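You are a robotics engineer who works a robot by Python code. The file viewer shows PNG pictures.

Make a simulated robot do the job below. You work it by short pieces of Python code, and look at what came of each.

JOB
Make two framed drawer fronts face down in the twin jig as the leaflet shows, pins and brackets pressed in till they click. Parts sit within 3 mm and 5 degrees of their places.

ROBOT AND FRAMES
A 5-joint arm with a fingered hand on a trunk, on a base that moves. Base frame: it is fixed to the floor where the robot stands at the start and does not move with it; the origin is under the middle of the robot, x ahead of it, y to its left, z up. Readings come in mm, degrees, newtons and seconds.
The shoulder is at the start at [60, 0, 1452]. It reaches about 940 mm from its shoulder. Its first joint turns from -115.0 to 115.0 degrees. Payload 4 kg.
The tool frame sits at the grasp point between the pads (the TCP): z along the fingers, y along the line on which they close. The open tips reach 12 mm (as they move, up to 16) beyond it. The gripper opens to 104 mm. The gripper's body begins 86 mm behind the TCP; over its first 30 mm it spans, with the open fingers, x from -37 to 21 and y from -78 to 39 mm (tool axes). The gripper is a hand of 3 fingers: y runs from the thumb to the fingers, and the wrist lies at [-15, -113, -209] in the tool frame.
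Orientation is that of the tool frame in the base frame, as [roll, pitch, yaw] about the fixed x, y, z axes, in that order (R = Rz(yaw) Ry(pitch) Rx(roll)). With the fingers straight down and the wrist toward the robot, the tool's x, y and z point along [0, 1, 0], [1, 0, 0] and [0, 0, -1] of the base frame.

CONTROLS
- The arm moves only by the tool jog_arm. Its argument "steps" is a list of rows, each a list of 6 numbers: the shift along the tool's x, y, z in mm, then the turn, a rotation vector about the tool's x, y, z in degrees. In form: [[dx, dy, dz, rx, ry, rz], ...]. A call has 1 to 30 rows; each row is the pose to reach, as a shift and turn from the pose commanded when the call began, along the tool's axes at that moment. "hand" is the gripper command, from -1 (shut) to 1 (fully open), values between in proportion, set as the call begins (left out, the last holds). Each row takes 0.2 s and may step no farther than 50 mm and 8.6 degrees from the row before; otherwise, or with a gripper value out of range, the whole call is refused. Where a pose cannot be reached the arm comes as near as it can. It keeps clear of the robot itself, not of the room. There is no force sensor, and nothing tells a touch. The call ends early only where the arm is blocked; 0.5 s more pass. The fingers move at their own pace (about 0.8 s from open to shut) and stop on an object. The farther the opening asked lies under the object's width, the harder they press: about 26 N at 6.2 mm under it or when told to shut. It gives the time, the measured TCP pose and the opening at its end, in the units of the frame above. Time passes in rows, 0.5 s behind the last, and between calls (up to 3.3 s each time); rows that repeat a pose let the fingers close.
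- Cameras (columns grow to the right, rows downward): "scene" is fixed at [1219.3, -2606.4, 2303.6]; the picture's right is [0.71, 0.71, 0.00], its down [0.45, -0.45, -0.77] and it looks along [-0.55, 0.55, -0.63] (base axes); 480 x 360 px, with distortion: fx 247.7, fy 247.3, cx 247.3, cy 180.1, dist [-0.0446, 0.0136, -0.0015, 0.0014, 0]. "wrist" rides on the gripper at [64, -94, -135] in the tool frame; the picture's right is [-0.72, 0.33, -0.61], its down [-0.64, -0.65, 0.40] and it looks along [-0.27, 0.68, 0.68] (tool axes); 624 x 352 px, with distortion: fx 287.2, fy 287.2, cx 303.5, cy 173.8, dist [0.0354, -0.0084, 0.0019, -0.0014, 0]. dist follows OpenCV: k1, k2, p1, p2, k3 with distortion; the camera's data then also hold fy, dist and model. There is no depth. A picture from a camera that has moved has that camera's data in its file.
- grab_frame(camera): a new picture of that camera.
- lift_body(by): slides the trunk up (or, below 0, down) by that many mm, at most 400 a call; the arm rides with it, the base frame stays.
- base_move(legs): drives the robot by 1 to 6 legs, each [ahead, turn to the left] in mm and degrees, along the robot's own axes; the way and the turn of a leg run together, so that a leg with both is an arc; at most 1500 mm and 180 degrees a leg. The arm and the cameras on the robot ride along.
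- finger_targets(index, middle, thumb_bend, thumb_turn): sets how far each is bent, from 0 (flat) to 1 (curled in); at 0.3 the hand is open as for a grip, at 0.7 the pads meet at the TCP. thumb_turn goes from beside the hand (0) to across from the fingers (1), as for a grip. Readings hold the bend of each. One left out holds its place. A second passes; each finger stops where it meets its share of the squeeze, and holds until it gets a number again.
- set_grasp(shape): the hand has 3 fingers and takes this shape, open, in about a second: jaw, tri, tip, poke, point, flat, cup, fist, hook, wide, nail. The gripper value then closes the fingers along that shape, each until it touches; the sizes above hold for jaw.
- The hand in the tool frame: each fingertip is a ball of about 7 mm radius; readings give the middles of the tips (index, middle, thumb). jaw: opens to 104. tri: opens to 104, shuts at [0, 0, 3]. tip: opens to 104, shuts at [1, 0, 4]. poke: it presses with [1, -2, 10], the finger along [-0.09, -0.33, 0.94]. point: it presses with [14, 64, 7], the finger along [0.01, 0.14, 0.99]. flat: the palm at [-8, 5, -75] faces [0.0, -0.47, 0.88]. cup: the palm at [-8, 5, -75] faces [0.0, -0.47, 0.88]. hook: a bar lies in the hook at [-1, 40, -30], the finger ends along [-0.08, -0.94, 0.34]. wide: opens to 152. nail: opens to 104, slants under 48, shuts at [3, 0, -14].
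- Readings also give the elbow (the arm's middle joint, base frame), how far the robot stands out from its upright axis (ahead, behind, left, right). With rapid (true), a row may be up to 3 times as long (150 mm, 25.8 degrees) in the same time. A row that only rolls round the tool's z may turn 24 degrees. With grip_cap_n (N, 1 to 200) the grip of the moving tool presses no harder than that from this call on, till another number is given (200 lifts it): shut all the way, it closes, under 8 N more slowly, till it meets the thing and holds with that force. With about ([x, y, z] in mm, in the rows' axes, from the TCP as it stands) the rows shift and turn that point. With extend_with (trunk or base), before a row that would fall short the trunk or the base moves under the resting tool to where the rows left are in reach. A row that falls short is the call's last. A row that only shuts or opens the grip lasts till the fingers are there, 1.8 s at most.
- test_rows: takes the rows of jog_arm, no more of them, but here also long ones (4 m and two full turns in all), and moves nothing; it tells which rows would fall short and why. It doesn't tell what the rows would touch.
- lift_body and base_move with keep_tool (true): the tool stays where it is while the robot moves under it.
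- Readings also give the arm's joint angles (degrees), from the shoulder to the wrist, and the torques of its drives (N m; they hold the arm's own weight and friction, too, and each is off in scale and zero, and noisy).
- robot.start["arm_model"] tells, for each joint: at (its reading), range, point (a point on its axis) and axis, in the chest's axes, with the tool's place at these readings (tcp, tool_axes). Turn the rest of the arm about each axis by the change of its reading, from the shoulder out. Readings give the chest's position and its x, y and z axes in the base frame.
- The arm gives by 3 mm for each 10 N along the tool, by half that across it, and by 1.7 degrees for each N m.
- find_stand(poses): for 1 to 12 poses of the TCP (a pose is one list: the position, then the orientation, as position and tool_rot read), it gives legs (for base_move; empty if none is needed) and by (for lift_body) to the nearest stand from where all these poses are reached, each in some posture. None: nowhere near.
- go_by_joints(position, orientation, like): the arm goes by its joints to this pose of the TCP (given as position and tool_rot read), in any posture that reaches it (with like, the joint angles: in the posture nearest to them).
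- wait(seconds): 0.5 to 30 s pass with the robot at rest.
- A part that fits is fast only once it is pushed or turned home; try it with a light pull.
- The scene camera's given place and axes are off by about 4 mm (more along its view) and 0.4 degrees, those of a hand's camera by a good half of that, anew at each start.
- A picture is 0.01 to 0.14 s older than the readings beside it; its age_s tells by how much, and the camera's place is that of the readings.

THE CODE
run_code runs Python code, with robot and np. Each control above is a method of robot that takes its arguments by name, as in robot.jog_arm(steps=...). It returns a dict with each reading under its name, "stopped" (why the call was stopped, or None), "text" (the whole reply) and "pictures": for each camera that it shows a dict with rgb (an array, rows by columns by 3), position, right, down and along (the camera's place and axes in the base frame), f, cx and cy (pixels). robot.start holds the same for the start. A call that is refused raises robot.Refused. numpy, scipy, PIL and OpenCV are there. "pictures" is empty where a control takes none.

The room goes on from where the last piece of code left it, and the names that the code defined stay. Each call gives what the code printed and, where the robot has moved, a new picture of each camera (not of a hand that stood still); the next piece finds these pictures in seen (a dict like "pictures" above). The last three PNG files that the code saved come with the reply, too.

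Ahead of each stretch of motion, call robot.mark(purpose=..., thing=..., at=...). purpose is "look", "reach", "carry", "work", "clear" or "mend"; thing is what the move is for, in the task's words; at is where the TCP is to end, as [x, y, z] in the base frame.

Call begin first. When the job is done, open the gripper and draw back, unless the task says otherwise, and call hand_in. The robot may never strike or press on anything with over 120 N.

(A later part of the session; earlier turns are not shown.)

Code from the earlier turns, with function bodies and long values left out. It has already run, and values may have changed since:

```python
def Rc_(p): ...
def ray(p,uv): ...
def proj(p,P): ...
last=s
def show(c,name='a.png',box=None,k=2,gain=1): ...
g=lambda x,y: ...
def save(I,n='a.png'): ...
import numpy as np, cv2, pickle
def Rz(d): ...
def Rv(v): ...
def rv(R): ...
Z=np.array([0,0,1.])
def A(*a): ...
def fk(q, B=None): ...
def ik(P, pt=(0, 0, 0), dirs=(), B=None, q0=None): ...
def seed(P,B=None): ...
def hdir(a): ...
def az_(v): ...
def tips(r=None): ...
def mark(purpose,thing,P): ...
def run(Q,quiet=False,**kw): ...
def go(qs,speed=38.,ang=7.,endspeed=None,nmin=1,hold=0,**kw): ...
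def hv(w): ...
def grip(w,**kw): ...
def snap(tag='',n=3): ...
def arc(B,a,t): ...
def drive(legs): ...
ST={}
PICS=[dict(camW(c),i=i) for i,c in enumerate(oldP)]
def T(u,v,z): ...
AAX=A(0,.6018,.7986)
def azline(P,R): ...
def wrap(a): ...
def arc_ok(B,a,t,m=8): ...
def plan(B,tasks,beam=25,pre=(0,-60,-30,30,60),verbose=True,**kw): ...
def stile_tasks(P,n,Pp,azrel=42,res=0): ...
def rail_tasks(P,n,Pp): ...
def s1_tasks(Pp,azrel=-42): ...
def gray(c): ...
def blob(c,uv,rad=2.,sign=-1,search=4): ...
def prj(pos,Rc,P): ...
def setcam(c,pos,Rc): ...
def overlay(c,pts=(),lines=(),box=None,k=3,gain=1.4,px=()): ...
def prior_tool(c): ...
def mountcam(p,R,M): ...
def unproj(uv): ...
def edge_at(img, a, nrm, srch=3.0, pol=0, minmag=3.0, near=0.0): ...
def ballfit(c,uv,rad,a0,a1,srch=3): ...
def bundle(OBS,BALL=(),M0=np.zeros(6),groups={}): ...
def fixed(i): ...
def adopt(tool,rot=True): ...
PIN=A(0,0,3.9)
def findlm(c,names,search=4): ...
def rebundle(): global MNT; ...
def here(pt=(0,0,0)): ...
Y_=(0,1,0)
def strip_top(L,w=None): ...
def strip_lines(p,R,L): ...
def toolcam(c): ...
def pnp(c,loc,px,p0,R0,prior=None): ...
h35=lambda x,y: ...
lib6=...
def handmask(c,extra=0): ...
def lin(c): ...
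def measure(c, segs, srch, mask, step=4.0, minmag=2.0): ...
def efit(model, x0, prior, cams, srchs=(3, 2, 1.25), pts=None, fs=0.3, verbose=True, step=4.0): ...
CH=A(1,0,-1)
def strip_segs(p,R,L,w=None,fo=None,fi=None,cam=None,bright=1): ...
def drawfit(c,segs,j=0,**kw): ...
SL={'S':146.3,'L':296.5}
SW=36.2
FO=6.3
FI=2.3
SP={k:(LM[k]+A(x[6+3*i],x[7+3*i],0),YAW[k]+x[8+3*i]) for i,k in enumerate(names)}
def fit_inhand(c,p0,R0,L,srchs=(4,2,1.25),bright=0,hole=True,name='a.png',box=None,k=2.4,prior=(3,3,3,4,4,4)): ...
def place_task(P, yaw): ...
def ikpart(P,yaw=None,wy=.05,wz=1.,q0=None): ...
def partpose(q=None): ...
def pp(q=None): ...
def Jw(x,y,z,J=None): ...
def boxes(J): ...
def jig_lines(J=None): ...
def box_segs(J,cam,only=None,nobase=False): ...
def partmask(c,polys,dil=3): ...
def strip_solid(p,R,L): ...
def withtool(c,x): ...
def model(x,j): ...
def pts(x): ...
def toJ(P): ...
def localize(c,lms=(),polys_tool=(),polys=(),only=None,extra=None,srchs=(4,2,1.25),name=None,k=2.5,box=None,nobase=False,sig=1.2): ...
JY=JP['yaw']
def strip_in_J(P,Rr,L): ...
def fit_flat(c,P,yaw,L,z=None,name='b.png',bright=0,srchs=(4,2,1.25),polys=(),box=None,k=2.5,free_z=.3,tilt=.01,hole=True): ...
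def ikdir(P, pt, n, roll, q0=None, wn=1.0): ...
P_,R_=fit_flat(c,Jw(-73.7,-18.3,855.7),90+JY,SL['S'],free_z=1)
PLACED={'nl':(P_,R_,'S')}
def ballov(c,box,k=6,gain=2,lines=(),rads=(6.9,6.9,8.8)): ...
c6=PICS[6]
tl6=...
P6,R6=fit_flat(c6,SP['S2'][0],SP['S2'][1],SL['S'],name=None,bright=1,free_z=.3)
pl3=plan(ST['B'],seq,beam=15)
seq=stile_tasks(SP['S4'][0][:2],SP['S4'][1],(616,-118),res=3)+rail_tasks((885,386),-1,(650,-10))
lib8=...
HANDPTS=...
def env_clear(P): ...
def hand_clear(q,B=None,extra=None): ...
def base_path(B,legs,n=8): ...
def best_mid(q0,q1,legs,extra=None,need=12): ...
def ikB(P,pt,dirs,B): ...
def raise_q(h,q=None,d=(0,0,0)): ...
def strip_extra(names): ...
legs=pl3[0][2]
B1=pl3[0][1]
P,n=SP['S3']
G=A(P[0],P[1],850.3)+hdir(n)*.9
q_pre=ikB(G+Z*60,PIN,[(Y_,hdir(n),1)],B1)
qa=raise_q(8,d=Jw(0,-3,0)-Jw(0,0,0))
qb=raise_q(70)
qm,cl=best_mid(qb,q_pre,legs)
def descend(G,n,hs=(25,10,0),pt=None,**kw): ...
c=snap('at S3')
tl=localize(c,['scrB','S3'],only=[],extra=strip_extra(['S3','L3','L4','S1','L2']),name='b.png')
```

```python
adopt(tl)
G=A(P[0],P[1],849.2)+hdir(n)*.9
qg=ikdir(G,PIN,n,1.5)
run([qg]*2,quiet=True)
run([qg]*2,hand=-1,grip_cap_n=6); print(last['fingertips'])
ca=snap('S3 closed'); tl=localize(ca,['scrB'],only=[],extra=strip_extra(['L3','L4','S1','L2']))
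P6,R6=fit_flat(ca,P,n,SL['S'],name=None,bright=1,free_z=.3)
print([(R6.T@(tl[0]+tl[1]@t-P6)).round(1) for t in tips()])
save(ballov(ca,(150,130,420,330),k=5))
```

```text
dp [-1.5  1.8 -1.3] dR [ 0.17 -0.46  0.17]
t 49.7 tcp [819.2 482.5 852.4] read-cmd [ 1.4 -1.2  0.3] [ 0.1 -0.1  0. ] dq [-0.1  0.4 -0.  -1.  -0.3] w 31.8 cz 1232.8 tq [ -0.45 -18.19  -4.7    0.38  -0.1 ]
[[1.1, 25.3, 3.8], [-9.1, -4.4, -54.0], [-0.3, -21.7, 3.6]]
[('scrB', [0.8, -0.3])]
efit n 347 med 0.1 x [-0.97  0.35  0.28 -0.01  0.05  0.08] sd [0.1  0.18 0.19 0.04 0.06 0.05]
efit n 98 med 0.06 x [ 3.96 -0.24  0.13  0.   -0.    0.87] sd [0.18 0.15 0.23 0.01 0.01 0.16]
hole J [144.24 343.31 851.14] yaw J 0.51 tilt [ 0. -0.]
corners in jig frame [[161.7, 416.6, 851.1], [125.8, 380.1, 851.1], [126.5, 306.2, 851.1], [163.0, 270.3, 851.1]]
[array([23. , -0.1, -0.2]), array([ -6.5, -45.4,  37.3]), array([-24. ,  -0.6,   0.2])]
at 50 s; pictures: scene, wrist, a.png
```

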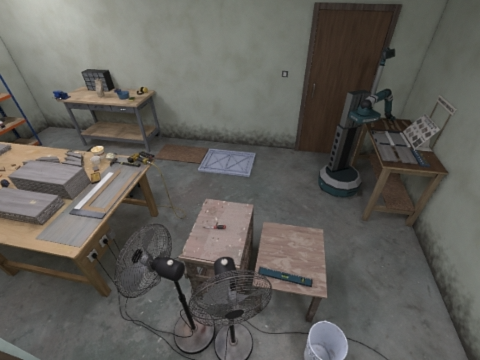

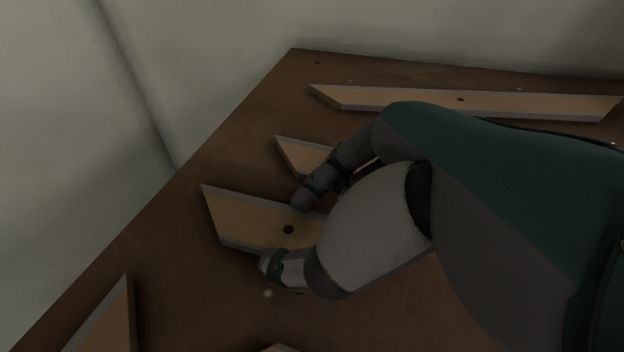

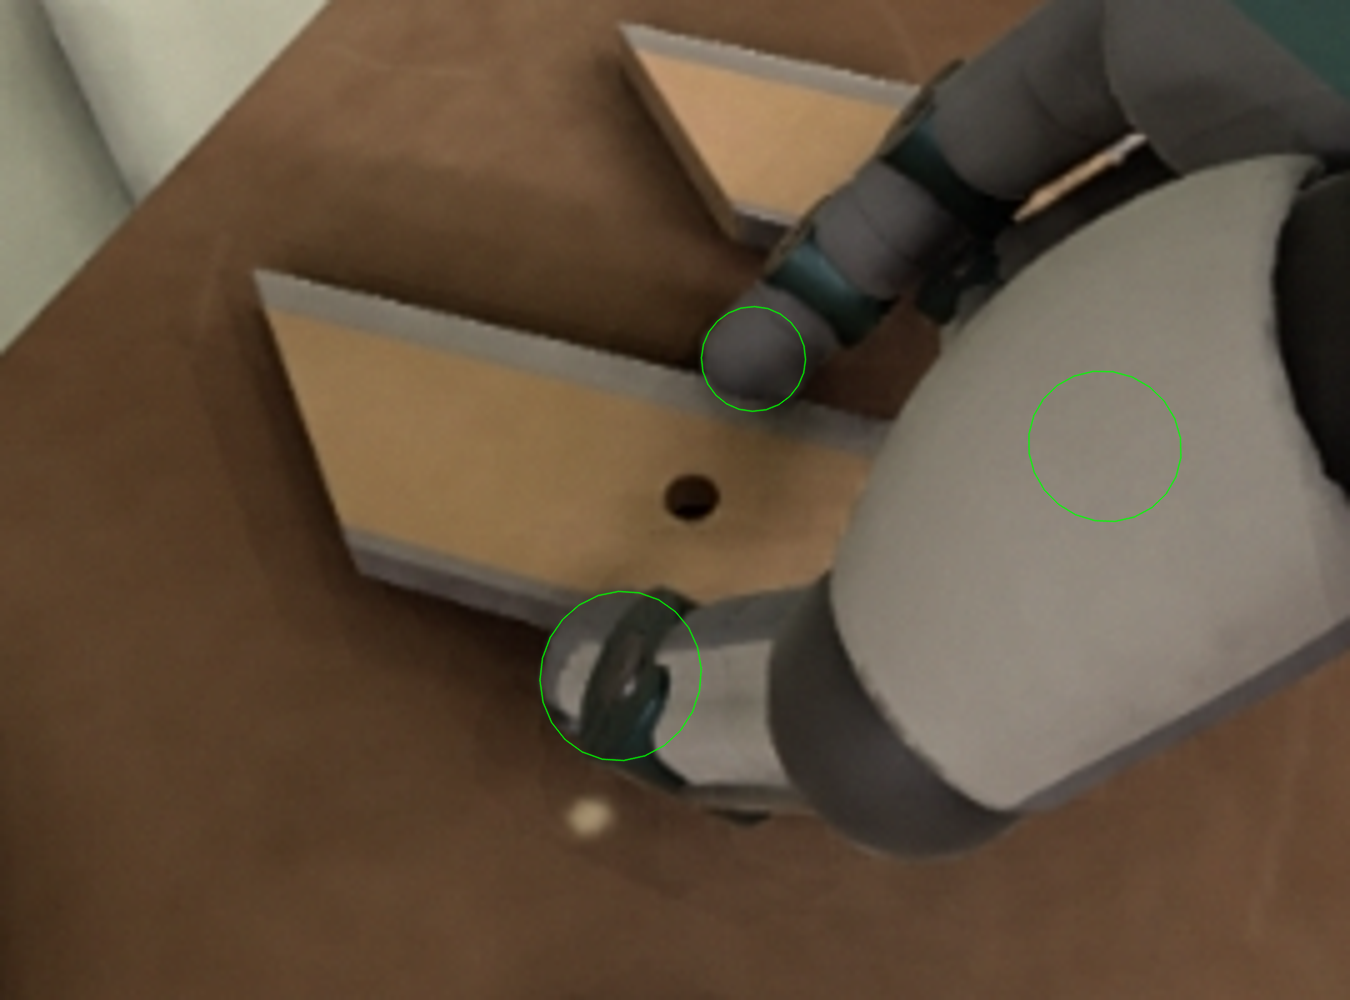

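```python
HP=tl[1].T@(P6-tl[0]); HR=tl[1].T@R6; HR0=HR.copy(); HP0=HP.copy()
mark('carry','short frame strip to the near right',Jw(-74,-262,857))
go([raise_q(h) for h in (15,40,70)],speed=22); print(last['fingertips'])
c=snap('S3 lifted'); HP,HR=fit_inhand(c,HP,HR,SL['S'],srchs=(6,3,1.5),box=(130,110,480,352),k=4,bright=1)
print(rv(HR0.T@HR),HP-HP0,[(HR.T@(a-HP)).round(1) for a in tips()[[0,2]]]); pp()
```

```text
t 51.4 tcp [818.7 483.9 919.2] read-cmd [ 0.9  0.2 -2.9] [0.  0.1 0.1] dq [-0.2  0.6  0.  -1.  -0.2] w 23.1 cz 1232.8 tq [ -0.04 -21.61  -8.5   -0.66   0.04]
[[-0.4, 20.1, 3.3], [-9.7, -3.3, -53.4], [-0.1, -18.6, 3.0]]
efit n 80 med 0.13 x [-1.65 -4.6   1.12  2.92  0.31  0.76] sd [0.6  0.86 1.32 1.26 1.06 0.8 ]
[2.92 0.31 0.76] [-1.65 -4.6   1.12] [array([22.4, -1.3,  1.3]), array([-16.3,  -0.1,   2.4])]
part [815.3 486.3 917.8] yaw 2.43 tilt (x up, y up) [-0.4  2.8]
at 51 s; pictures: scene, wrist, a.png
```

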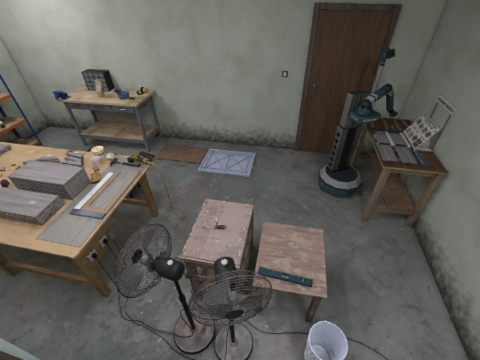

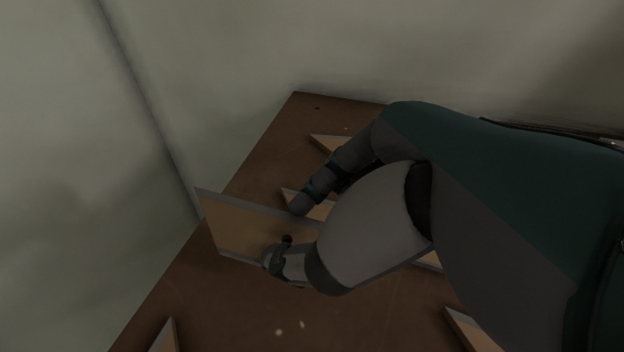

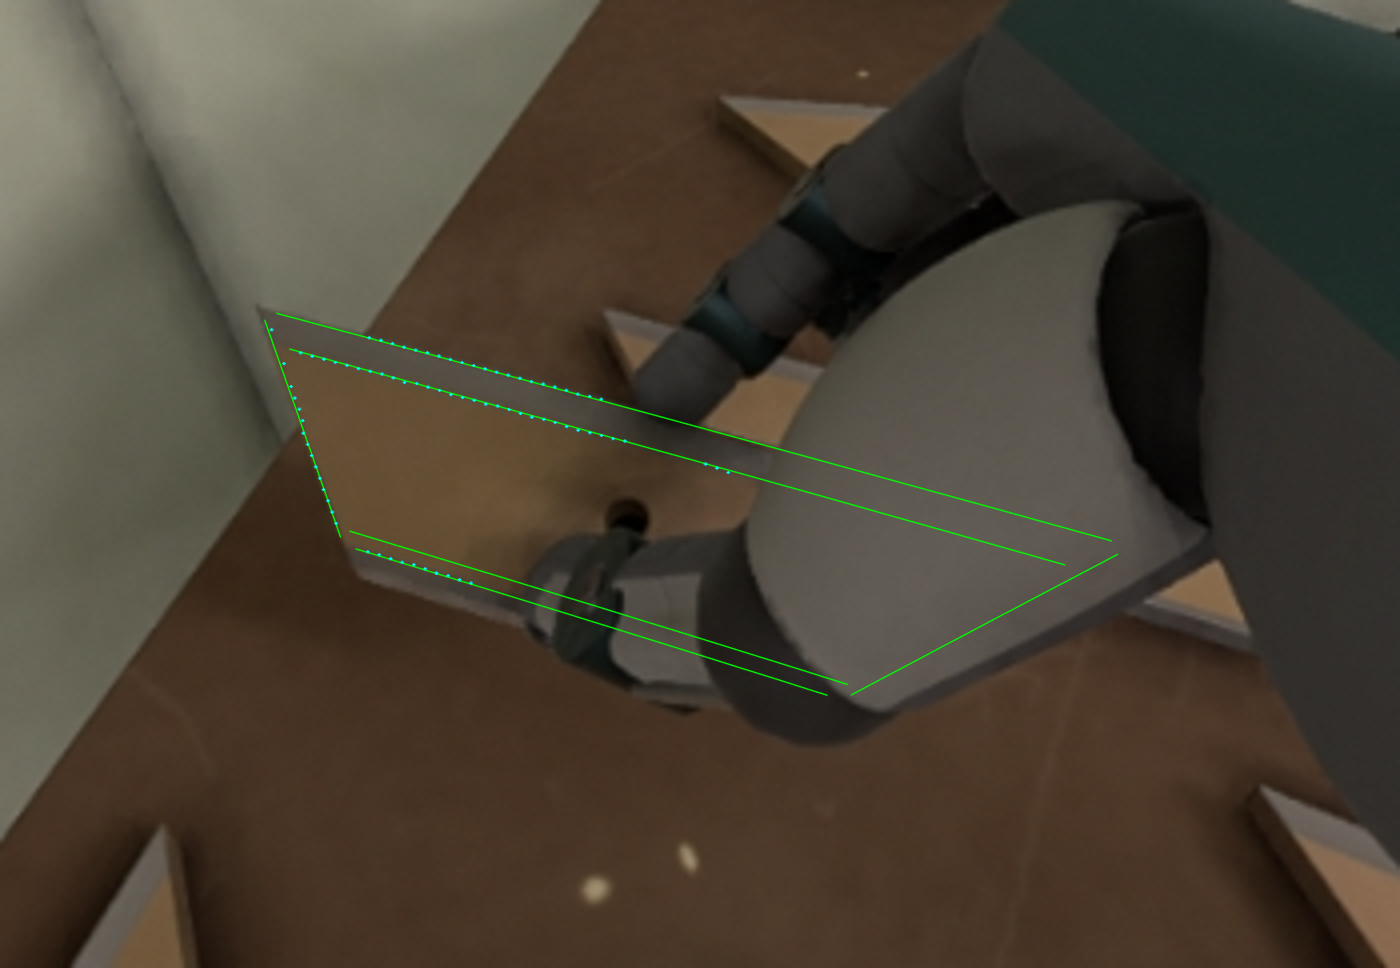

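```python
lib9=r'''
HOLE_R=3.1
def rim_pts(c,cam,P,R,rad,a0=0,a1=360,srch=2.5,mask=None,n=20):
    img=c['rgb'].astype(np.float32); out=[]
    for a in np.linspace(a0,a1,n,endpoint=(a1-a0)<360):
        u,u2=proj(cam,[P+R@hdir(a)*rad,P+R@hdir(a+1)*rad]); d=(u2-u)/np.linalg.norm(u2-u); nr=A(-d[1],d[0])
        if nr@(u-proj(cam,P)[0])<0: nr=-nr
        if not(5<u[0]<618 and 5<u[1]<346): continue
        if mask is not None and mask[int(u[1]+.5),int(u[0]+.5)]: continue
        e=edge_at(img,u,nr,srch,1,4.)
        if e: out.append((a,u+nr*e[0],nr))
    return out
def rim_res(cam,P,R,rad,rp):
    if not rp: return np.zeros(0)
    a=np.radians([x[0] for x in rp]); Q=P+(np.c_[np.cos(a),np.sin(a),0*a]*rad)@R.T
    return ((prj(cam['position'],Rc_(cam),Q)-np.array([x[1] for x in rp]))*np.array([x[2] for x in rp])).sum(1)
def fit_inhand(c,p0,R0,L,srchs=(4,2,1.25),bright=0,hole=None,name='a.png',box=(100,100,480,352),k=3,prior=(4,4,4,8,8,8),arc=None):
    tc=toolcam(c)
    def model(x,j): return tc,strip_segs(p0+x[:3],R0@Rv(x[3:]),L,cam=tc['position'],bright=bright)
    a=proj(tc,p0)[0] if hole is None else np.array(hole,float)
    th=proj(tc,tips(c['r'])[2])[0]; ang=az_(a-th); full=np.linalg.norm(a-th)>40
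    hp,_,P_,sd=ballfit(c,a,5.2,ang-(175 if full else 95),ang+(175 if full else 95),srch=2.5); hp=ballfit(c,hp,5.2,ang-(175 if full else 95),ang+(175 if full else 95),srch=1.5)[0]
    pts=lambda x:(proj(tc,p0+x[:3])[0]-hp)*2
    x=efit(model,np.zeros(6),prior,[tc],srchs,pts,step=3)
    print('hole',hp.round(1),'res',(pts(x)/2).round(2))
    p,R=p0+x[:3],R0@Rv(x[3:])
    if name: save(overlay(tc,lines=[[s_[0],s_[1]] for s_ in model(x,0)[1]],px=[m[2] for m in efit.M[0]]+[hp],box=box,k=k,gain=1.7),name)
    print('tips in strip',[(R.T@(a-p)).round(1) for a in tips(c['r'])[[0,2]]]); return p,R
'''
open('lib9.py','w').write(lib9); exec(lib9)
HP,HR=fit_inhand(c,HP,HR,SL['S'],hole=(130+628/4-.5,110+520/4-.5),bright=0,box=(130,110,480,352),k=4); pp()
print('a in strip',az_(HR.T@AAX))
seq=[place_task(Jw(-74,-298+36,857),-90+JY+2)]+rail_tasks((885,386),-1,(650,-10)); print(azline(*seq[0]))
pl=plan(ST['B'],seq,beam=15)
```

```text
efit n 89 med 0.13 x [-0.18 -0.04  0.05  0.73 -0.02  0.14] sd [0.66 0.98 1.52 1.35 1.17 0.89]
hole [286.3 239.6] res [-0.02 -2.16]
tips in strip [array([22.5, -1.2,  1.5]), array([-16.2,   0.1,   2.6])]
part [815.2 486.2 917.6] yaw 2.57 tilt (x up, y up) [-0.4  3.5]
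a in strip 37.654339776005564
(array([ 470.43,  -18.83, 1020.06]), np.float64(-49.21607911835057))
cost 1018
  legs [[-370.0, -22.0]] B [174. 374. -82.] rho 441 j1 -33 clear 48
  legs [[-69.0, -2.0]] B [166. 443. -84.] rho 600 j1 -83 clear 38
  legs [[419.0, -2.0]] B [202.  26. -86.] rho 332 j1 -87 clear 176
at 51 s; pictures: a.png
```

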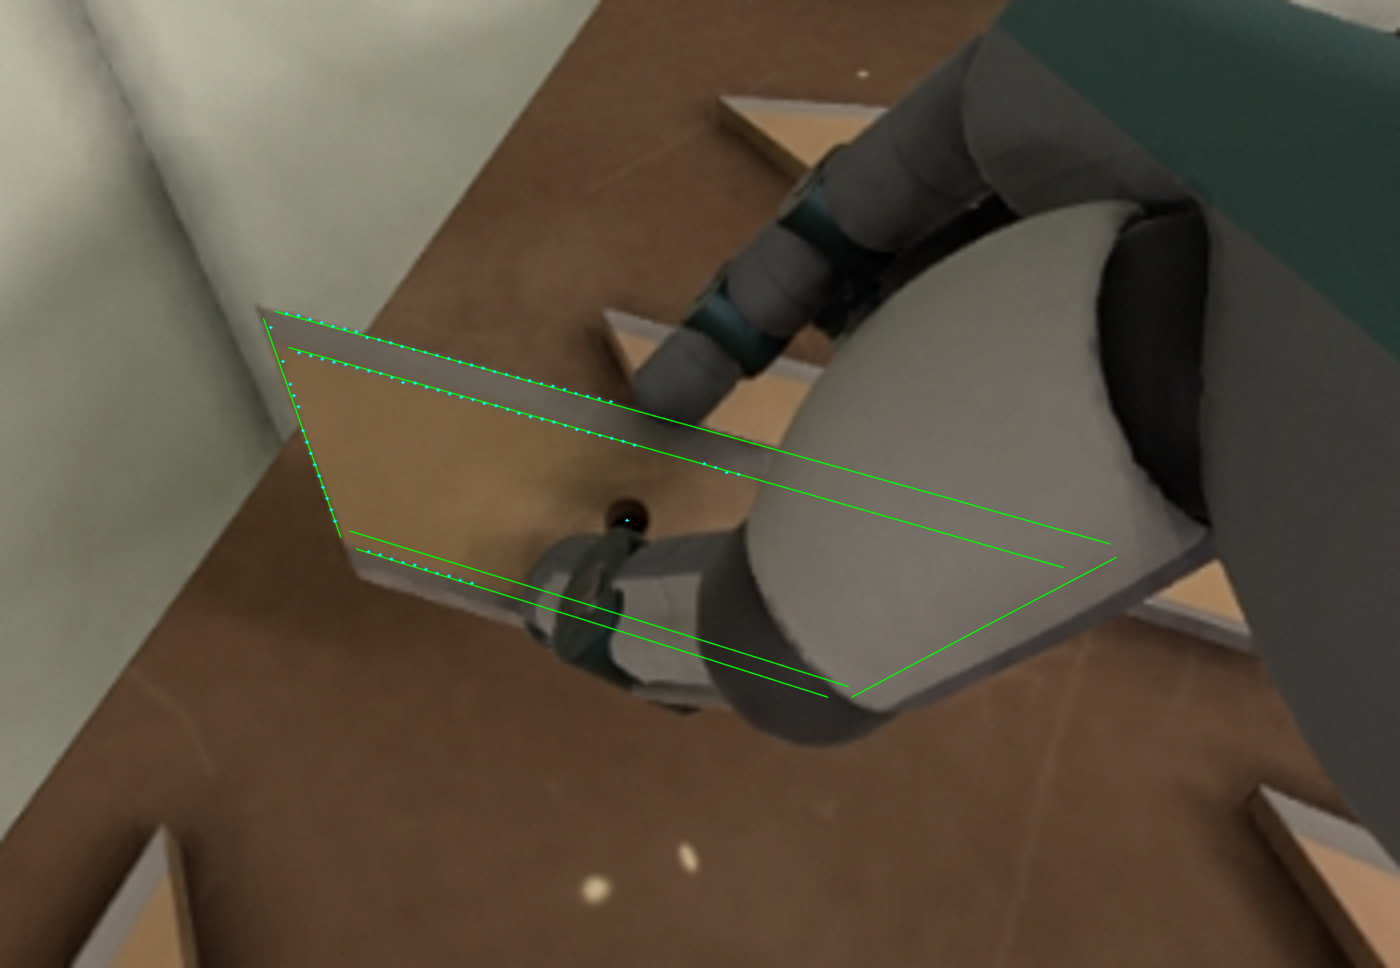

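```python
def strip_segs(p,R,L,w=None,fo=None,fi=None,cam=None,bright=1):
    w=w or SW; fo=FO if fo is None else fo; fi=FI if fi is None else fi; h=L/2; f=lambda x,y,z=0:p+R@A(x,y,z)
    yy=lambda x:h-(w/2-x); xo=w/2-fo; xi=-w/2+fi
    S=[(f(xo,-yy(xo)+3),f(xo,yy(xo)-3),CH),(f(xi,yy(xi)-2),f(xi,-yy(xi)+2),CH)]
    for i,(a,b,nr) in enumerate([((w/2,-h+3),(w/2,h-3),A(1,0,0)),((w/2-2,h-2),(-w/2+1,h-w+1),A(-1,1,0)),((-w/2,h-w-2),(-w/2,-h+w+2),A(-1,0,0)),((-w/2+1,-h+w-1),(w/2-2,-h+2),A(-1,-1,0))]):
        if bright!=1 and i==2: continue
        S.append((f(*a),f(*b),bright if i else (bright if bright!=1 else 1)))
    return S
HP,HR=fit_inhand(c,HP+HR@A(-1,0,0),HR@Rv([0,-8,0]),SL['S'],srchs=(4,3,2,1.25),hole=(130+628/4-.5,110+520/4-.5),bright=0,box=(130,110,480,352),k=4); pp()
print('a in strip',az_(HR.T@AAX))
seq=[place_task(Jw(-74,-298+36,857),-90+JY+2)]+rail_tasks((885,386),-1,(650,-10)); print(azline(*seq[0]))
pl=plan(ST['B'],seq,beam=15)
```

```text
efit n 94 med 0.16 x [-1.17  0.03 -0.75  0.84  0.51  0.62] sd [0.45 1.06 2.23 0.75 2.   0.35]
hole [286.3 239.6] res [1.6  0.01]
tips in strip [array([23.5, -0.1, -1.5]), array([-14.7,   1.7,   4.6])]
part [814.3 484.7 917.4] yaw 2.73 tilt (x up, y up) [7.1 4.3]
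a in strip 40.854000747531934
(array([ 476.56,  -40.3 , 1035.27]), np.float64(-46.016418146824215))
cost 1013
  legs [[-287.0, -22.0]] B [201. 296. -82.] rho 385 j1 -36 clear 61
  legs [[-148.0, -2.0]] B [184. 443. -84.] rho 582 j1 -83 clear 21
  legs [[418.0, -2.0]] B [219.  26. -86.] rho 314 j1 -87 clear 159
at 51 s; pictures: a.png
```

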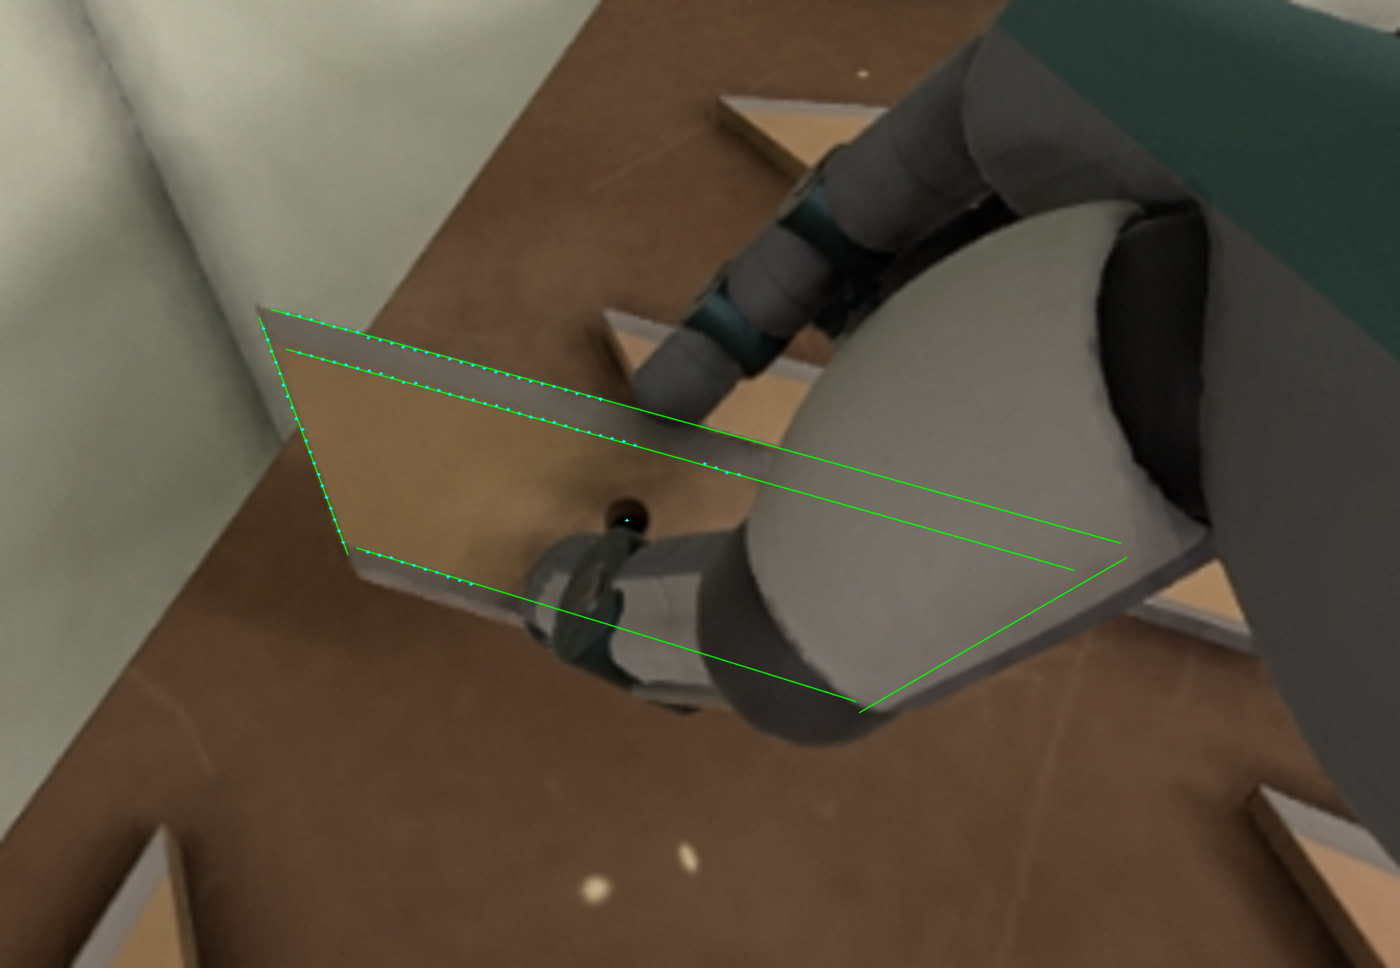

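```python
exec(lib6[lib6.index('def efit'):lib6.index('CH=A')].replace("""            if pts: r.append(pts(x))
            return np.concatenate(r)/fs""","""            return np.concatenate(r+[np.zeros(0)])/fs""").replace("*.5,(x-x0)/prior]","*.5,(x-x0)/prior,soft(pts(x)) if pts else []]"))
def soft(r): return np.sign(r)*np.sqrt(2*(np.sqrt(1+(r*2)**2)-1))
HP,HR=fit_inhand(c,HP,HR,SL['S'],srchs=(2,1.5,1.25),hole=(286.3,239.6),bright=0,box=(130,110,480,352),k=4,name=None); pp()
seq=[place_task(Jw(-74,-298+36,857),-90+JY+1)]+rail_tasks((885,386),-1,(650,-10)); print(azline(*seq[0]))
pl=plan(ST['B'],seq,beam=15)
legs,B1=pl[0][2],pl[0][1]
q_pre=ikB(Jw(-74,-262,890),HP,[(HR[:,2],Z,1),(HR[:,0],hdir(-90+JY),.05)],B1); print(q_pre)
qm,cl=best_mid(ST['q'],q_pre,legs,extra=strip_solid(HP,HR,SL['S']))
```

```text
efit n 92 med 0.18 x [-0.27  1.13  2.64 -0.27 -2.37 -0.23] sd [0.41 0.58 0.97 0.76 1.09 0.31]
hole [286.3 239.6] res [ 0.08 -0.16]
tips in strip [array([22.7, -1.4,  0. ]), array([-15.2,   0.3,   7.7])]
part [815.3 486.3 915.2] yaw 2.32 tilt (x up, y up) [9.5 4. ]
(array([ 475.77,  -45.23, 1040.67]), np.float64(-44.86115107510025))
cost 1024
  legs [[-271.0, -18.0]] B [197. 278. -78.] rho 375 j1 -33 clear 73
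  legs [[-167.0, 2.0]] B [160. 442. -76.] rho 597 j1 -75 clear 42
  legs [[421.0, -10.0]] B [225.  26. -86.] rho 309 j1 -87 clear 153
ikB residual 1.030587023731197
[-33.29  50.63 120.93 -33.63  61.09]
mid (0.25, 0.5, -8) len 910 clear 13
at 51 s; pictures: none, as the robot has not moved
```

```python
go([qm]); drive(legs); ST['dp']=A(0,0,-1); ST['dR']=np.eye(3)
q1=ikpart(Jw(-74,-262,886),-90+JY,q0=q_pre); go([ikpart(Jw(-60,-235,915),-90+JY,q0=q_pre),q1]); print(last['fingertips'])
c=snap('S3 above')
HP,HR=fit_inhand(c,HP,HR,SL['S'],name='b.png')
def placed_polys(): return [strip_solid(P,R,SL[k]) for P,R,k in PLACED.values()]
adopt(localize(c,['bMR','bBR'],polys_tool=[strip_solid(HP,HR,SL['S'])],polys=placed_polys(),name='a.png')); pp(); strip_in_J(*partpose(),SL['S'])
```

```text
t 53.7 tcp [904.6 294.8 990.4] read-cmd [-1.3  1.2 -2.6] [-0.3  0.1  0.4] dq [-0.1  0.4  0.1 -0.7 -0.4] w 23.7 cz 1232.8 tq [  0.15 -18.79  -8.1   -0.67   0.  ]
base [ 198.4  278.5  -78.3 1232.3] off [ 1.2  0.1 -0.1 -0.5]
t 55.9 tcp [862.8 342.5 991.4] read-cmd [-0.3  1.1 -1.1] [-0.4  0.2  0.3] dq [-0.1  0.4  0.1 -0.7 -0.4] w 23.7 cz 1232.3 tq [  0.27 -19.37  -7.86  -0.68  -0.01]
t 60.0 tcp [ 613.  -127.6  892.3] read-cmd [ 0.7 -0.6 -0.3] [-0.4 -0.1  0.3] dq [-0.3  0.6 -0.4 -0.6 -0.2] w 23.9 cz 1232.3 tq [  0.07 -16.7   -5.07  -0.61  -0.03]
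[[-0.4, 20.1, 3.3], [-9.7, -3.3, -53.4], [0.2, -17.6, 2.8]]
efit n 91 med 0.09 x [ 0.38 -0.5  -1.72 -0.01 -0.1  -0.38] sd [0.51 0.71 1.15 0.77 1.16 0.31]
hole [287.2 239.1] res [ 0.01 -0.03]
tips in strip [array([22.9, -0.5, -1.7]), array([-14. ,   1. ,   6.2])]
[('bMR', [2.3, 0.0])]
efit n 182 med 0.16 x [ 1.37  0.29 -0.58 -0.07 -0.08 -0.02] sd [0.09 0.25 0.15 0.1  0.05 0.06]
dp [ 2.6 -0.2 -0.8] dR [-0.5  -0.22  0.22]
part [ 616.3 -123.5  887.9] yaw -88.09 tilt (x up, y up) [0.6 0.2]
corners in jig frame [[1.3, -279.2, 888.3], [-35.4, -243.5, 887.8], [-109.3, -244.5, 887.6], [-145.0, -281.2, 887.8]]
at 60 s; pictures: scene, wrist, b.png, a.png
```

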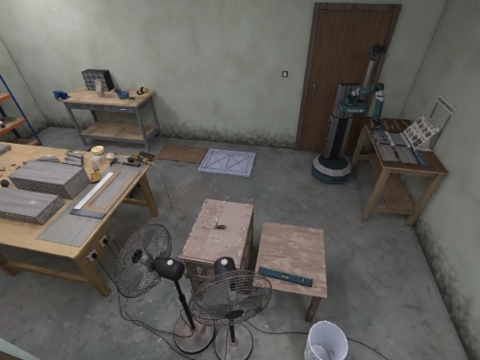

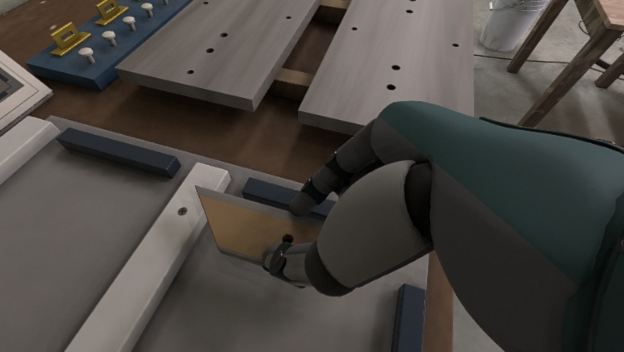

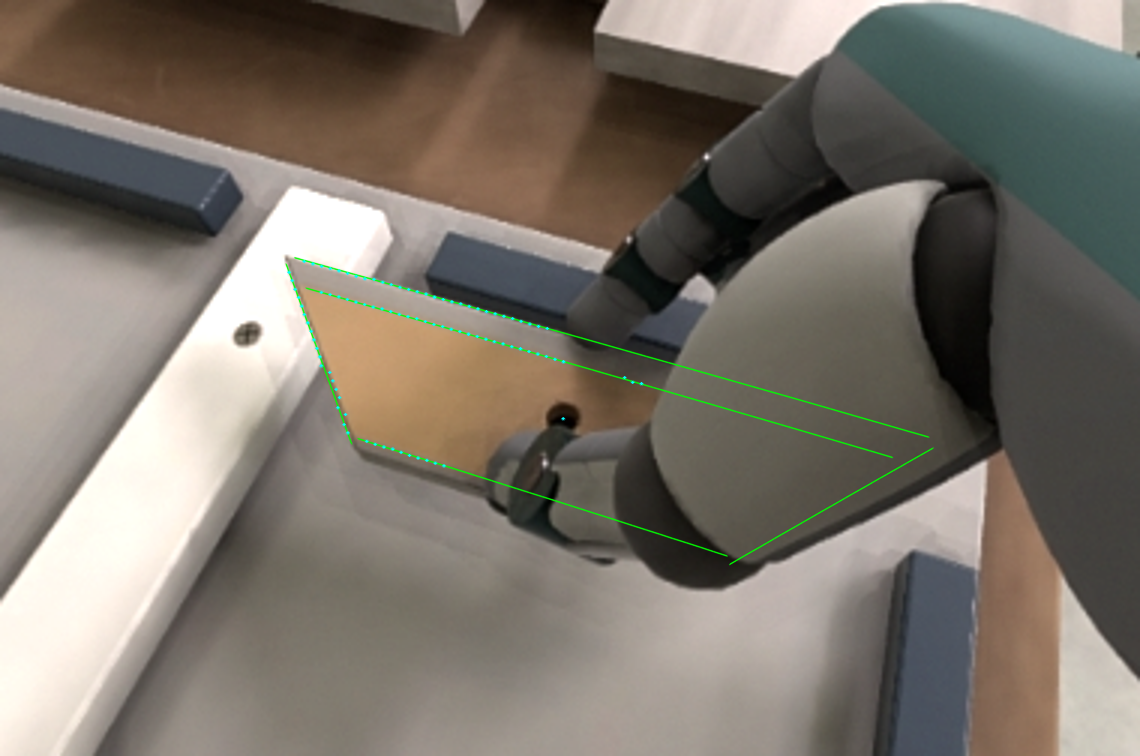

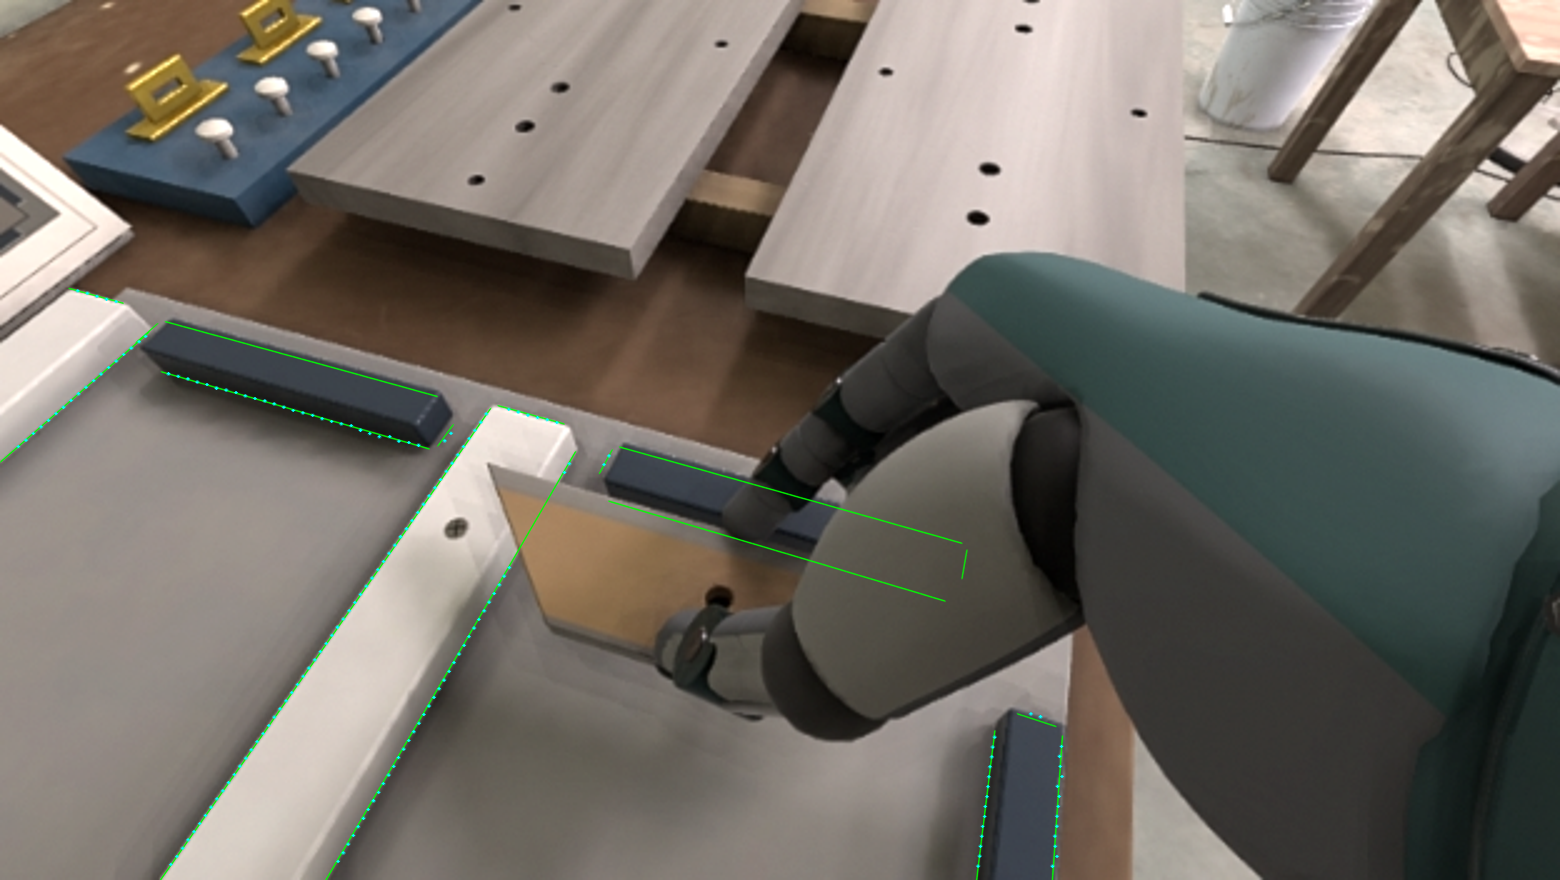

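```python
tc=toolcam(c)
def onx(c,uv,x):
    o,d=ray(c,uv); return o+d*(x-o[0])/d[0]
for nm,a in dict(tip=(745,517),dip=(785,478),pip=(838,418),mcp=(950,330),midk=(848,480)).items():
    print(nm,[onx(tc,g(*a),x).round(1) for x in ((0,3,6) if nm!='midk' else (-8,-12,-16))])
p,R=fk(ST['q']); print(R.round(2))
show(c,'a.png',box=(270,100,420,240),k=9,gain=2.2)
```

```text
tip [array([ 0. , 22.6,  6.4]), array([ 3. , 17.1, -0.3]), array([ 6. , 11.6, -7.1])]
dip [array([ 0. , 30.8, -6.4]), array([  3. ,  24.9, -12.5]), array([  6. ,  19. , -18.6])]
pip [array([  0. ,  45.7, -21.1]), array([  3. ,  39.1, -26.5]), array([  6. ,  32.5, -31.9])]
mcp [array([ -0. ,  55.4, -56.1]), array([  3. ,  48.4, -59.9]), array([  6. ,  41.3, -63.6])]
midk [array([ -8. ,  28.7, -22.8]), array([-12. ,  35.6, -16.5]), array([-16. ,  42.4, -10.3])]
[[ 0.8  -0.    0.6 ]
 [-0.11 -0.98  0.14]
 [ 0.59 -0.18 -0.79]]
at 60 s; pictures: a.png
```

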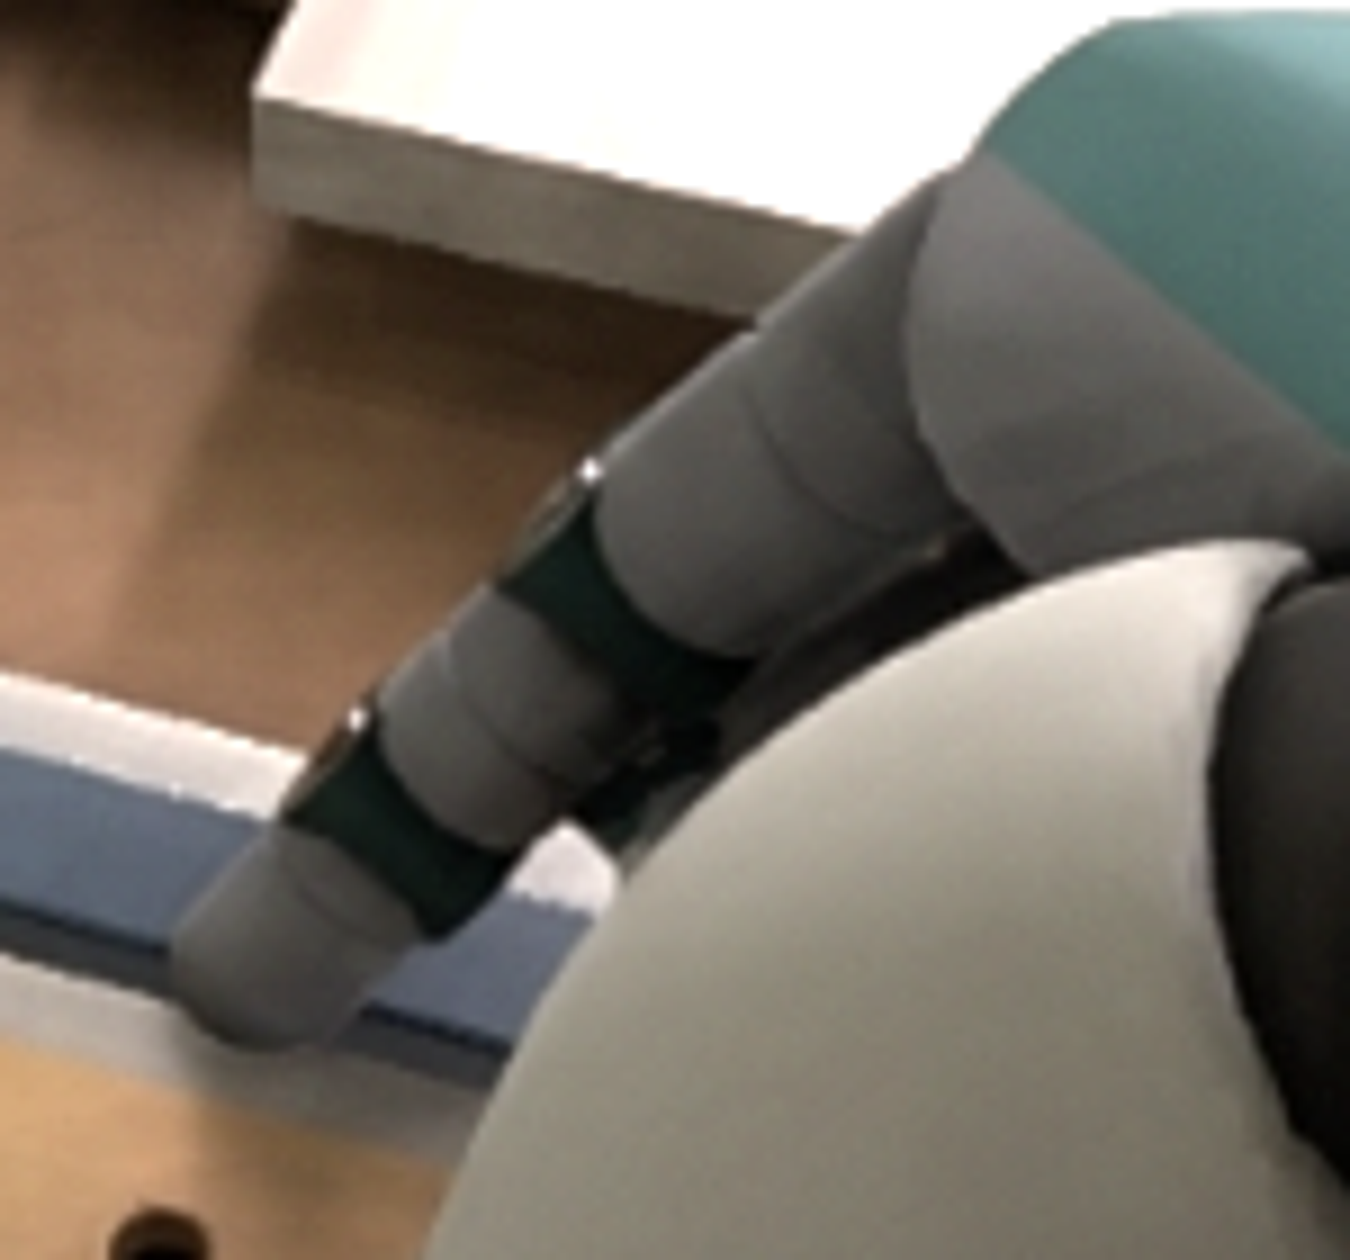

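```python
ZS=856.2
def ikpart2(P,outup,yaw,q0=None):
    # part tilted: its outer edge up by outup degrees
    nz=Z*np.cos(np.radians(outup))-hdir(yaw)*np.sin(np.radians(outup))
    return ik(np.array(P,float),HP,[(HR[:,2],nz,1),(HR[:,0],hdir(yaw),.02)],q0=q0)
Pt=Jw(-74.4,-252,ZS+1.9)
qs=[ikpart2(Pt+Z*h,4,-90+JY+3) for h in (18,8,0)]; pp(qs[-1]); strip_in_J(*partpose(qs[-1]),SL['S'])
go(qs,speed=12,endspeed=2); print(last['fingertips'])
ca=snap('S3 down')
grip(44); print(last['fingertips'])
c=snap('S3 released')
P_,R_=partpose()
tl=localize(c,['bMR'],polys=[strip_solid(P_,R_,SL['S'])]+placed_polys()); adopt(tl)
P_,R_=fit_flat(c,A(Pt[0],Pt[1],ZS),az_(R_[:,0]),SL['S'],free_z=.5)
print([toJ(tl[0]+tl[1]@t).round(1) for t in tips()])
```

```text
part [ 613.8 -113.5  858.1] yaw -84.85 tilt (x up, y up) [ 4.  -0.1]
corners in jig frame [[-0.2, -264.9, 859.3], [-38.8, -231.4, 856.8], [-112.5, -236.6, 856.9], [-146.1, -275.1, 859.5]]
t 62.0 tcp [ 612.4 -116.8  865.5] read-cmd [-0.2  0.1  2.2] [ 0.2 -0.2 -0.1] dq [-0.2  0.2 -0.3 -0.3  0.1] w 23.0 cz 1233.8 tq [ -0.4  -14.96  -2.94   0.13  -0.12]
[[-0.4, 20.1, 3.3], [-9.2, -3.3, -53.7], [-0.1, -19.1, 3.8]]
t 63.1 tcp [ 613.  -117.7  864. ] read-cmd [ 0.4 -0.8  0.7] [ 0.5  0.  -0.2] dq [-0.2  0.5 -0.5 -0.3  0.1] w 42.0 cz 1233.7 tq [  0.12 -17.32  -4.02  -0.6    0.01]
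[[-0.1, 29.2, 3.8], [-9.2, -3.7, -47.1], [0.7, -31.4, 3.3]]
[('bMR', [1.7, -1.0])]
efit n 234 med 0.16 x [ 0.47  0.93 -0.5  -0.12 -0.01  0.05] sd [0.06 0.21 0.11 0.09 0.04 0.06]
dp [ 3.2 -0.4 -0.1] dR [-0.32 -0.2   0.07]
efit n 52 med 0.52 x [ 1.27 -3.13  0.01 -0.    0.    1.55] sd [0.15 0.23 0.45 0.01 0.01 0.24]
hole J [ -73.19 -255.15  856.21] yaw J -84.42 tilt [-0.  0.]
corners in jig frame [[1.4, -266.1, 856.2], [-38.2, -233.5, 856.2], [-111.7, -240.7, 856.2], [-144.2, -280.3, 856.2]]
[array([ -71.8, -284.1,  857.3]), array([-110.5, -257.1,  896.5]), array([ -73.5, -224.1,  865.7])]
at 63 s; pictures: scene, wrist, b.png
```

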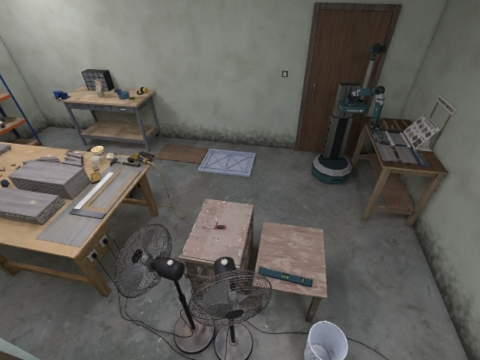

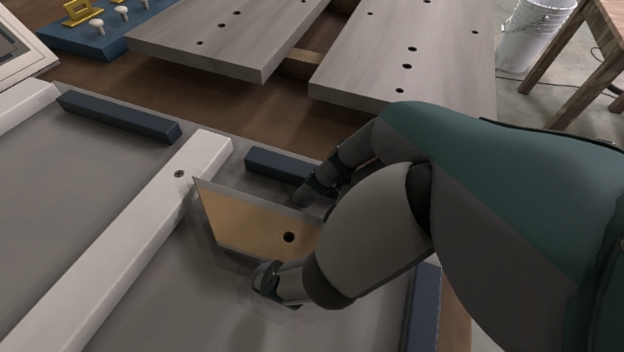

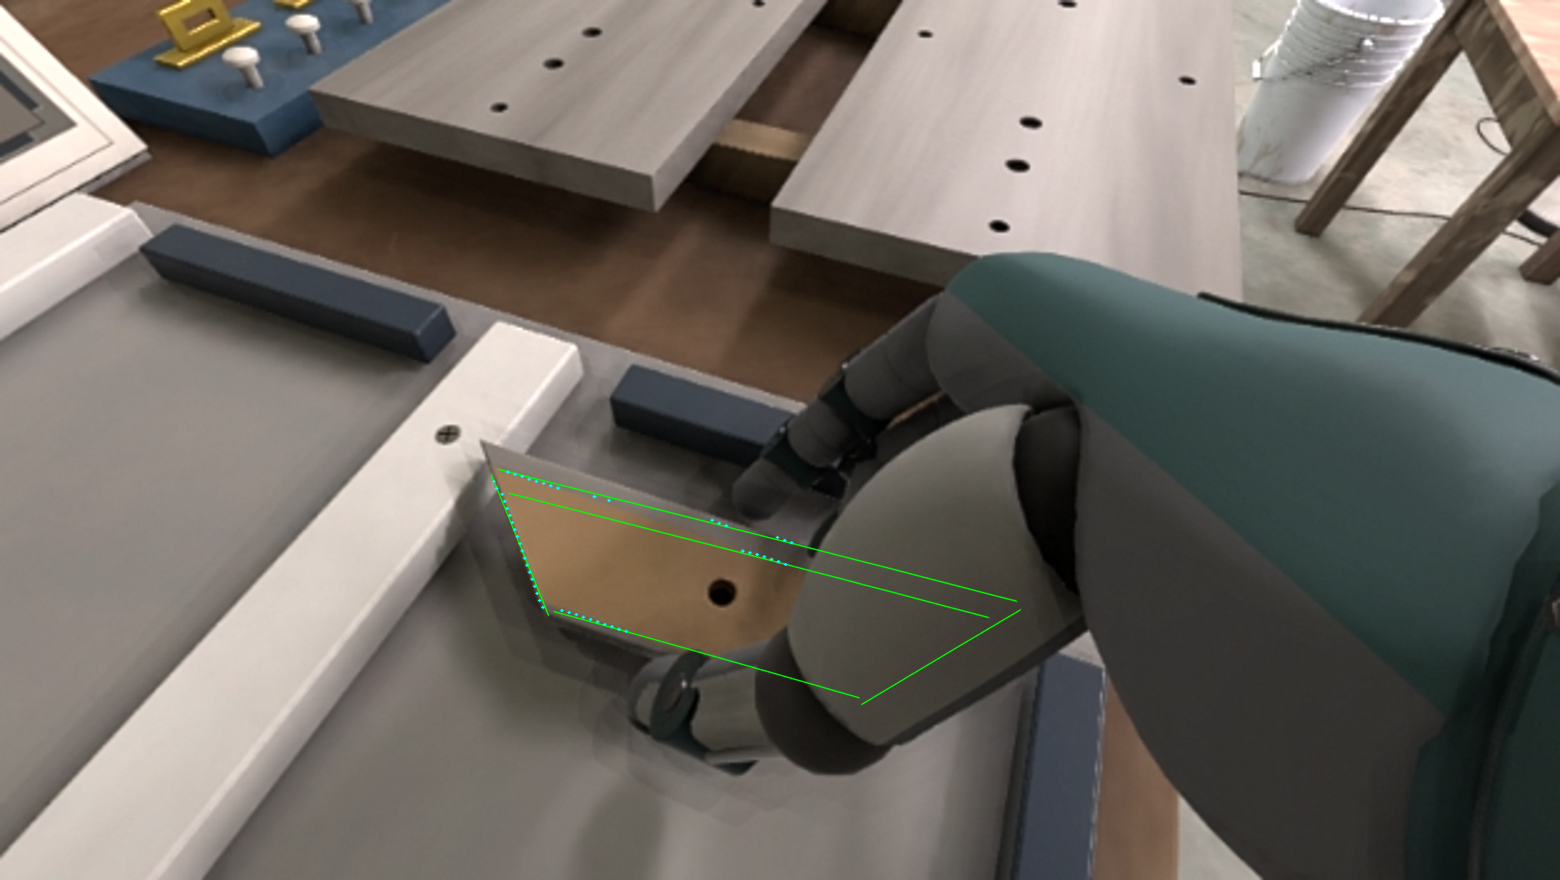

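```python
f_=fixed(c); t=strip_top(SL['S'])
px=np.array([g(481,440),g(549,615),g(721,592)])
ps,Rs,e=pnp(f_,[t[0],t[1],np.zeros(3)],px,P_,R_,prior=[4,4,2,8,8,5]); print(toJ(ps),e); strip_in_J(ps,Rs,SL['S'])
fm=dict(f_); fm['mask']=handmask(c); hp=blob(c,px[2],rad=5)
model=lambda x,j:(fm,strip_segs(ps+x[:3],Rs@Rv(x[3:]),SL['S'],bright=0))
x=efit(model,np.zeros(6),[2,2,2,5,5,3],[fm],(3,2,1.25),lambda x:(proj(f_,ps+x[:3])[0]-hp)*2,step=3)
ps,Rs=ps+x[:3],Rs@Rv(x[3:]); print(toJ(ps)); strip_in_J(ps,Rs,SL['S'])
save(drawfit(*model(x,0),0,box=(140,120,460,330),k=4.5),'a.png'); show(c,'b.png',box=(150,130,290,280),k=9,gain=1.5)
```

```text
[ -73.19 -255.07  856.2 ] [-0.04  0.28 -0.21 -0.33  0.26  0.09]
corners in jig frame [[0.4, -266.8, 867.3], [-37.9, -234.1, 858.1], [-111.0, -240.3, 849.4], [-144.3, -279.1, 850.0]]
efit n 107 med 0.16 x [-0.42  0.8   1.89  0.57 -1.31  0.08] sd [0.3  0.48 1.08 0.99 1.32 0.33]
[ -73.59 -254.26  858.08]
corners in jig frame [[-0.1, -265.7, 870.3], [-38.3, -233.2, 860.0], [-111.3, -239.6, 850.5], [-144.7, -278.4, 851.6]]
at 63 s; pictures: a.png, b.png
```

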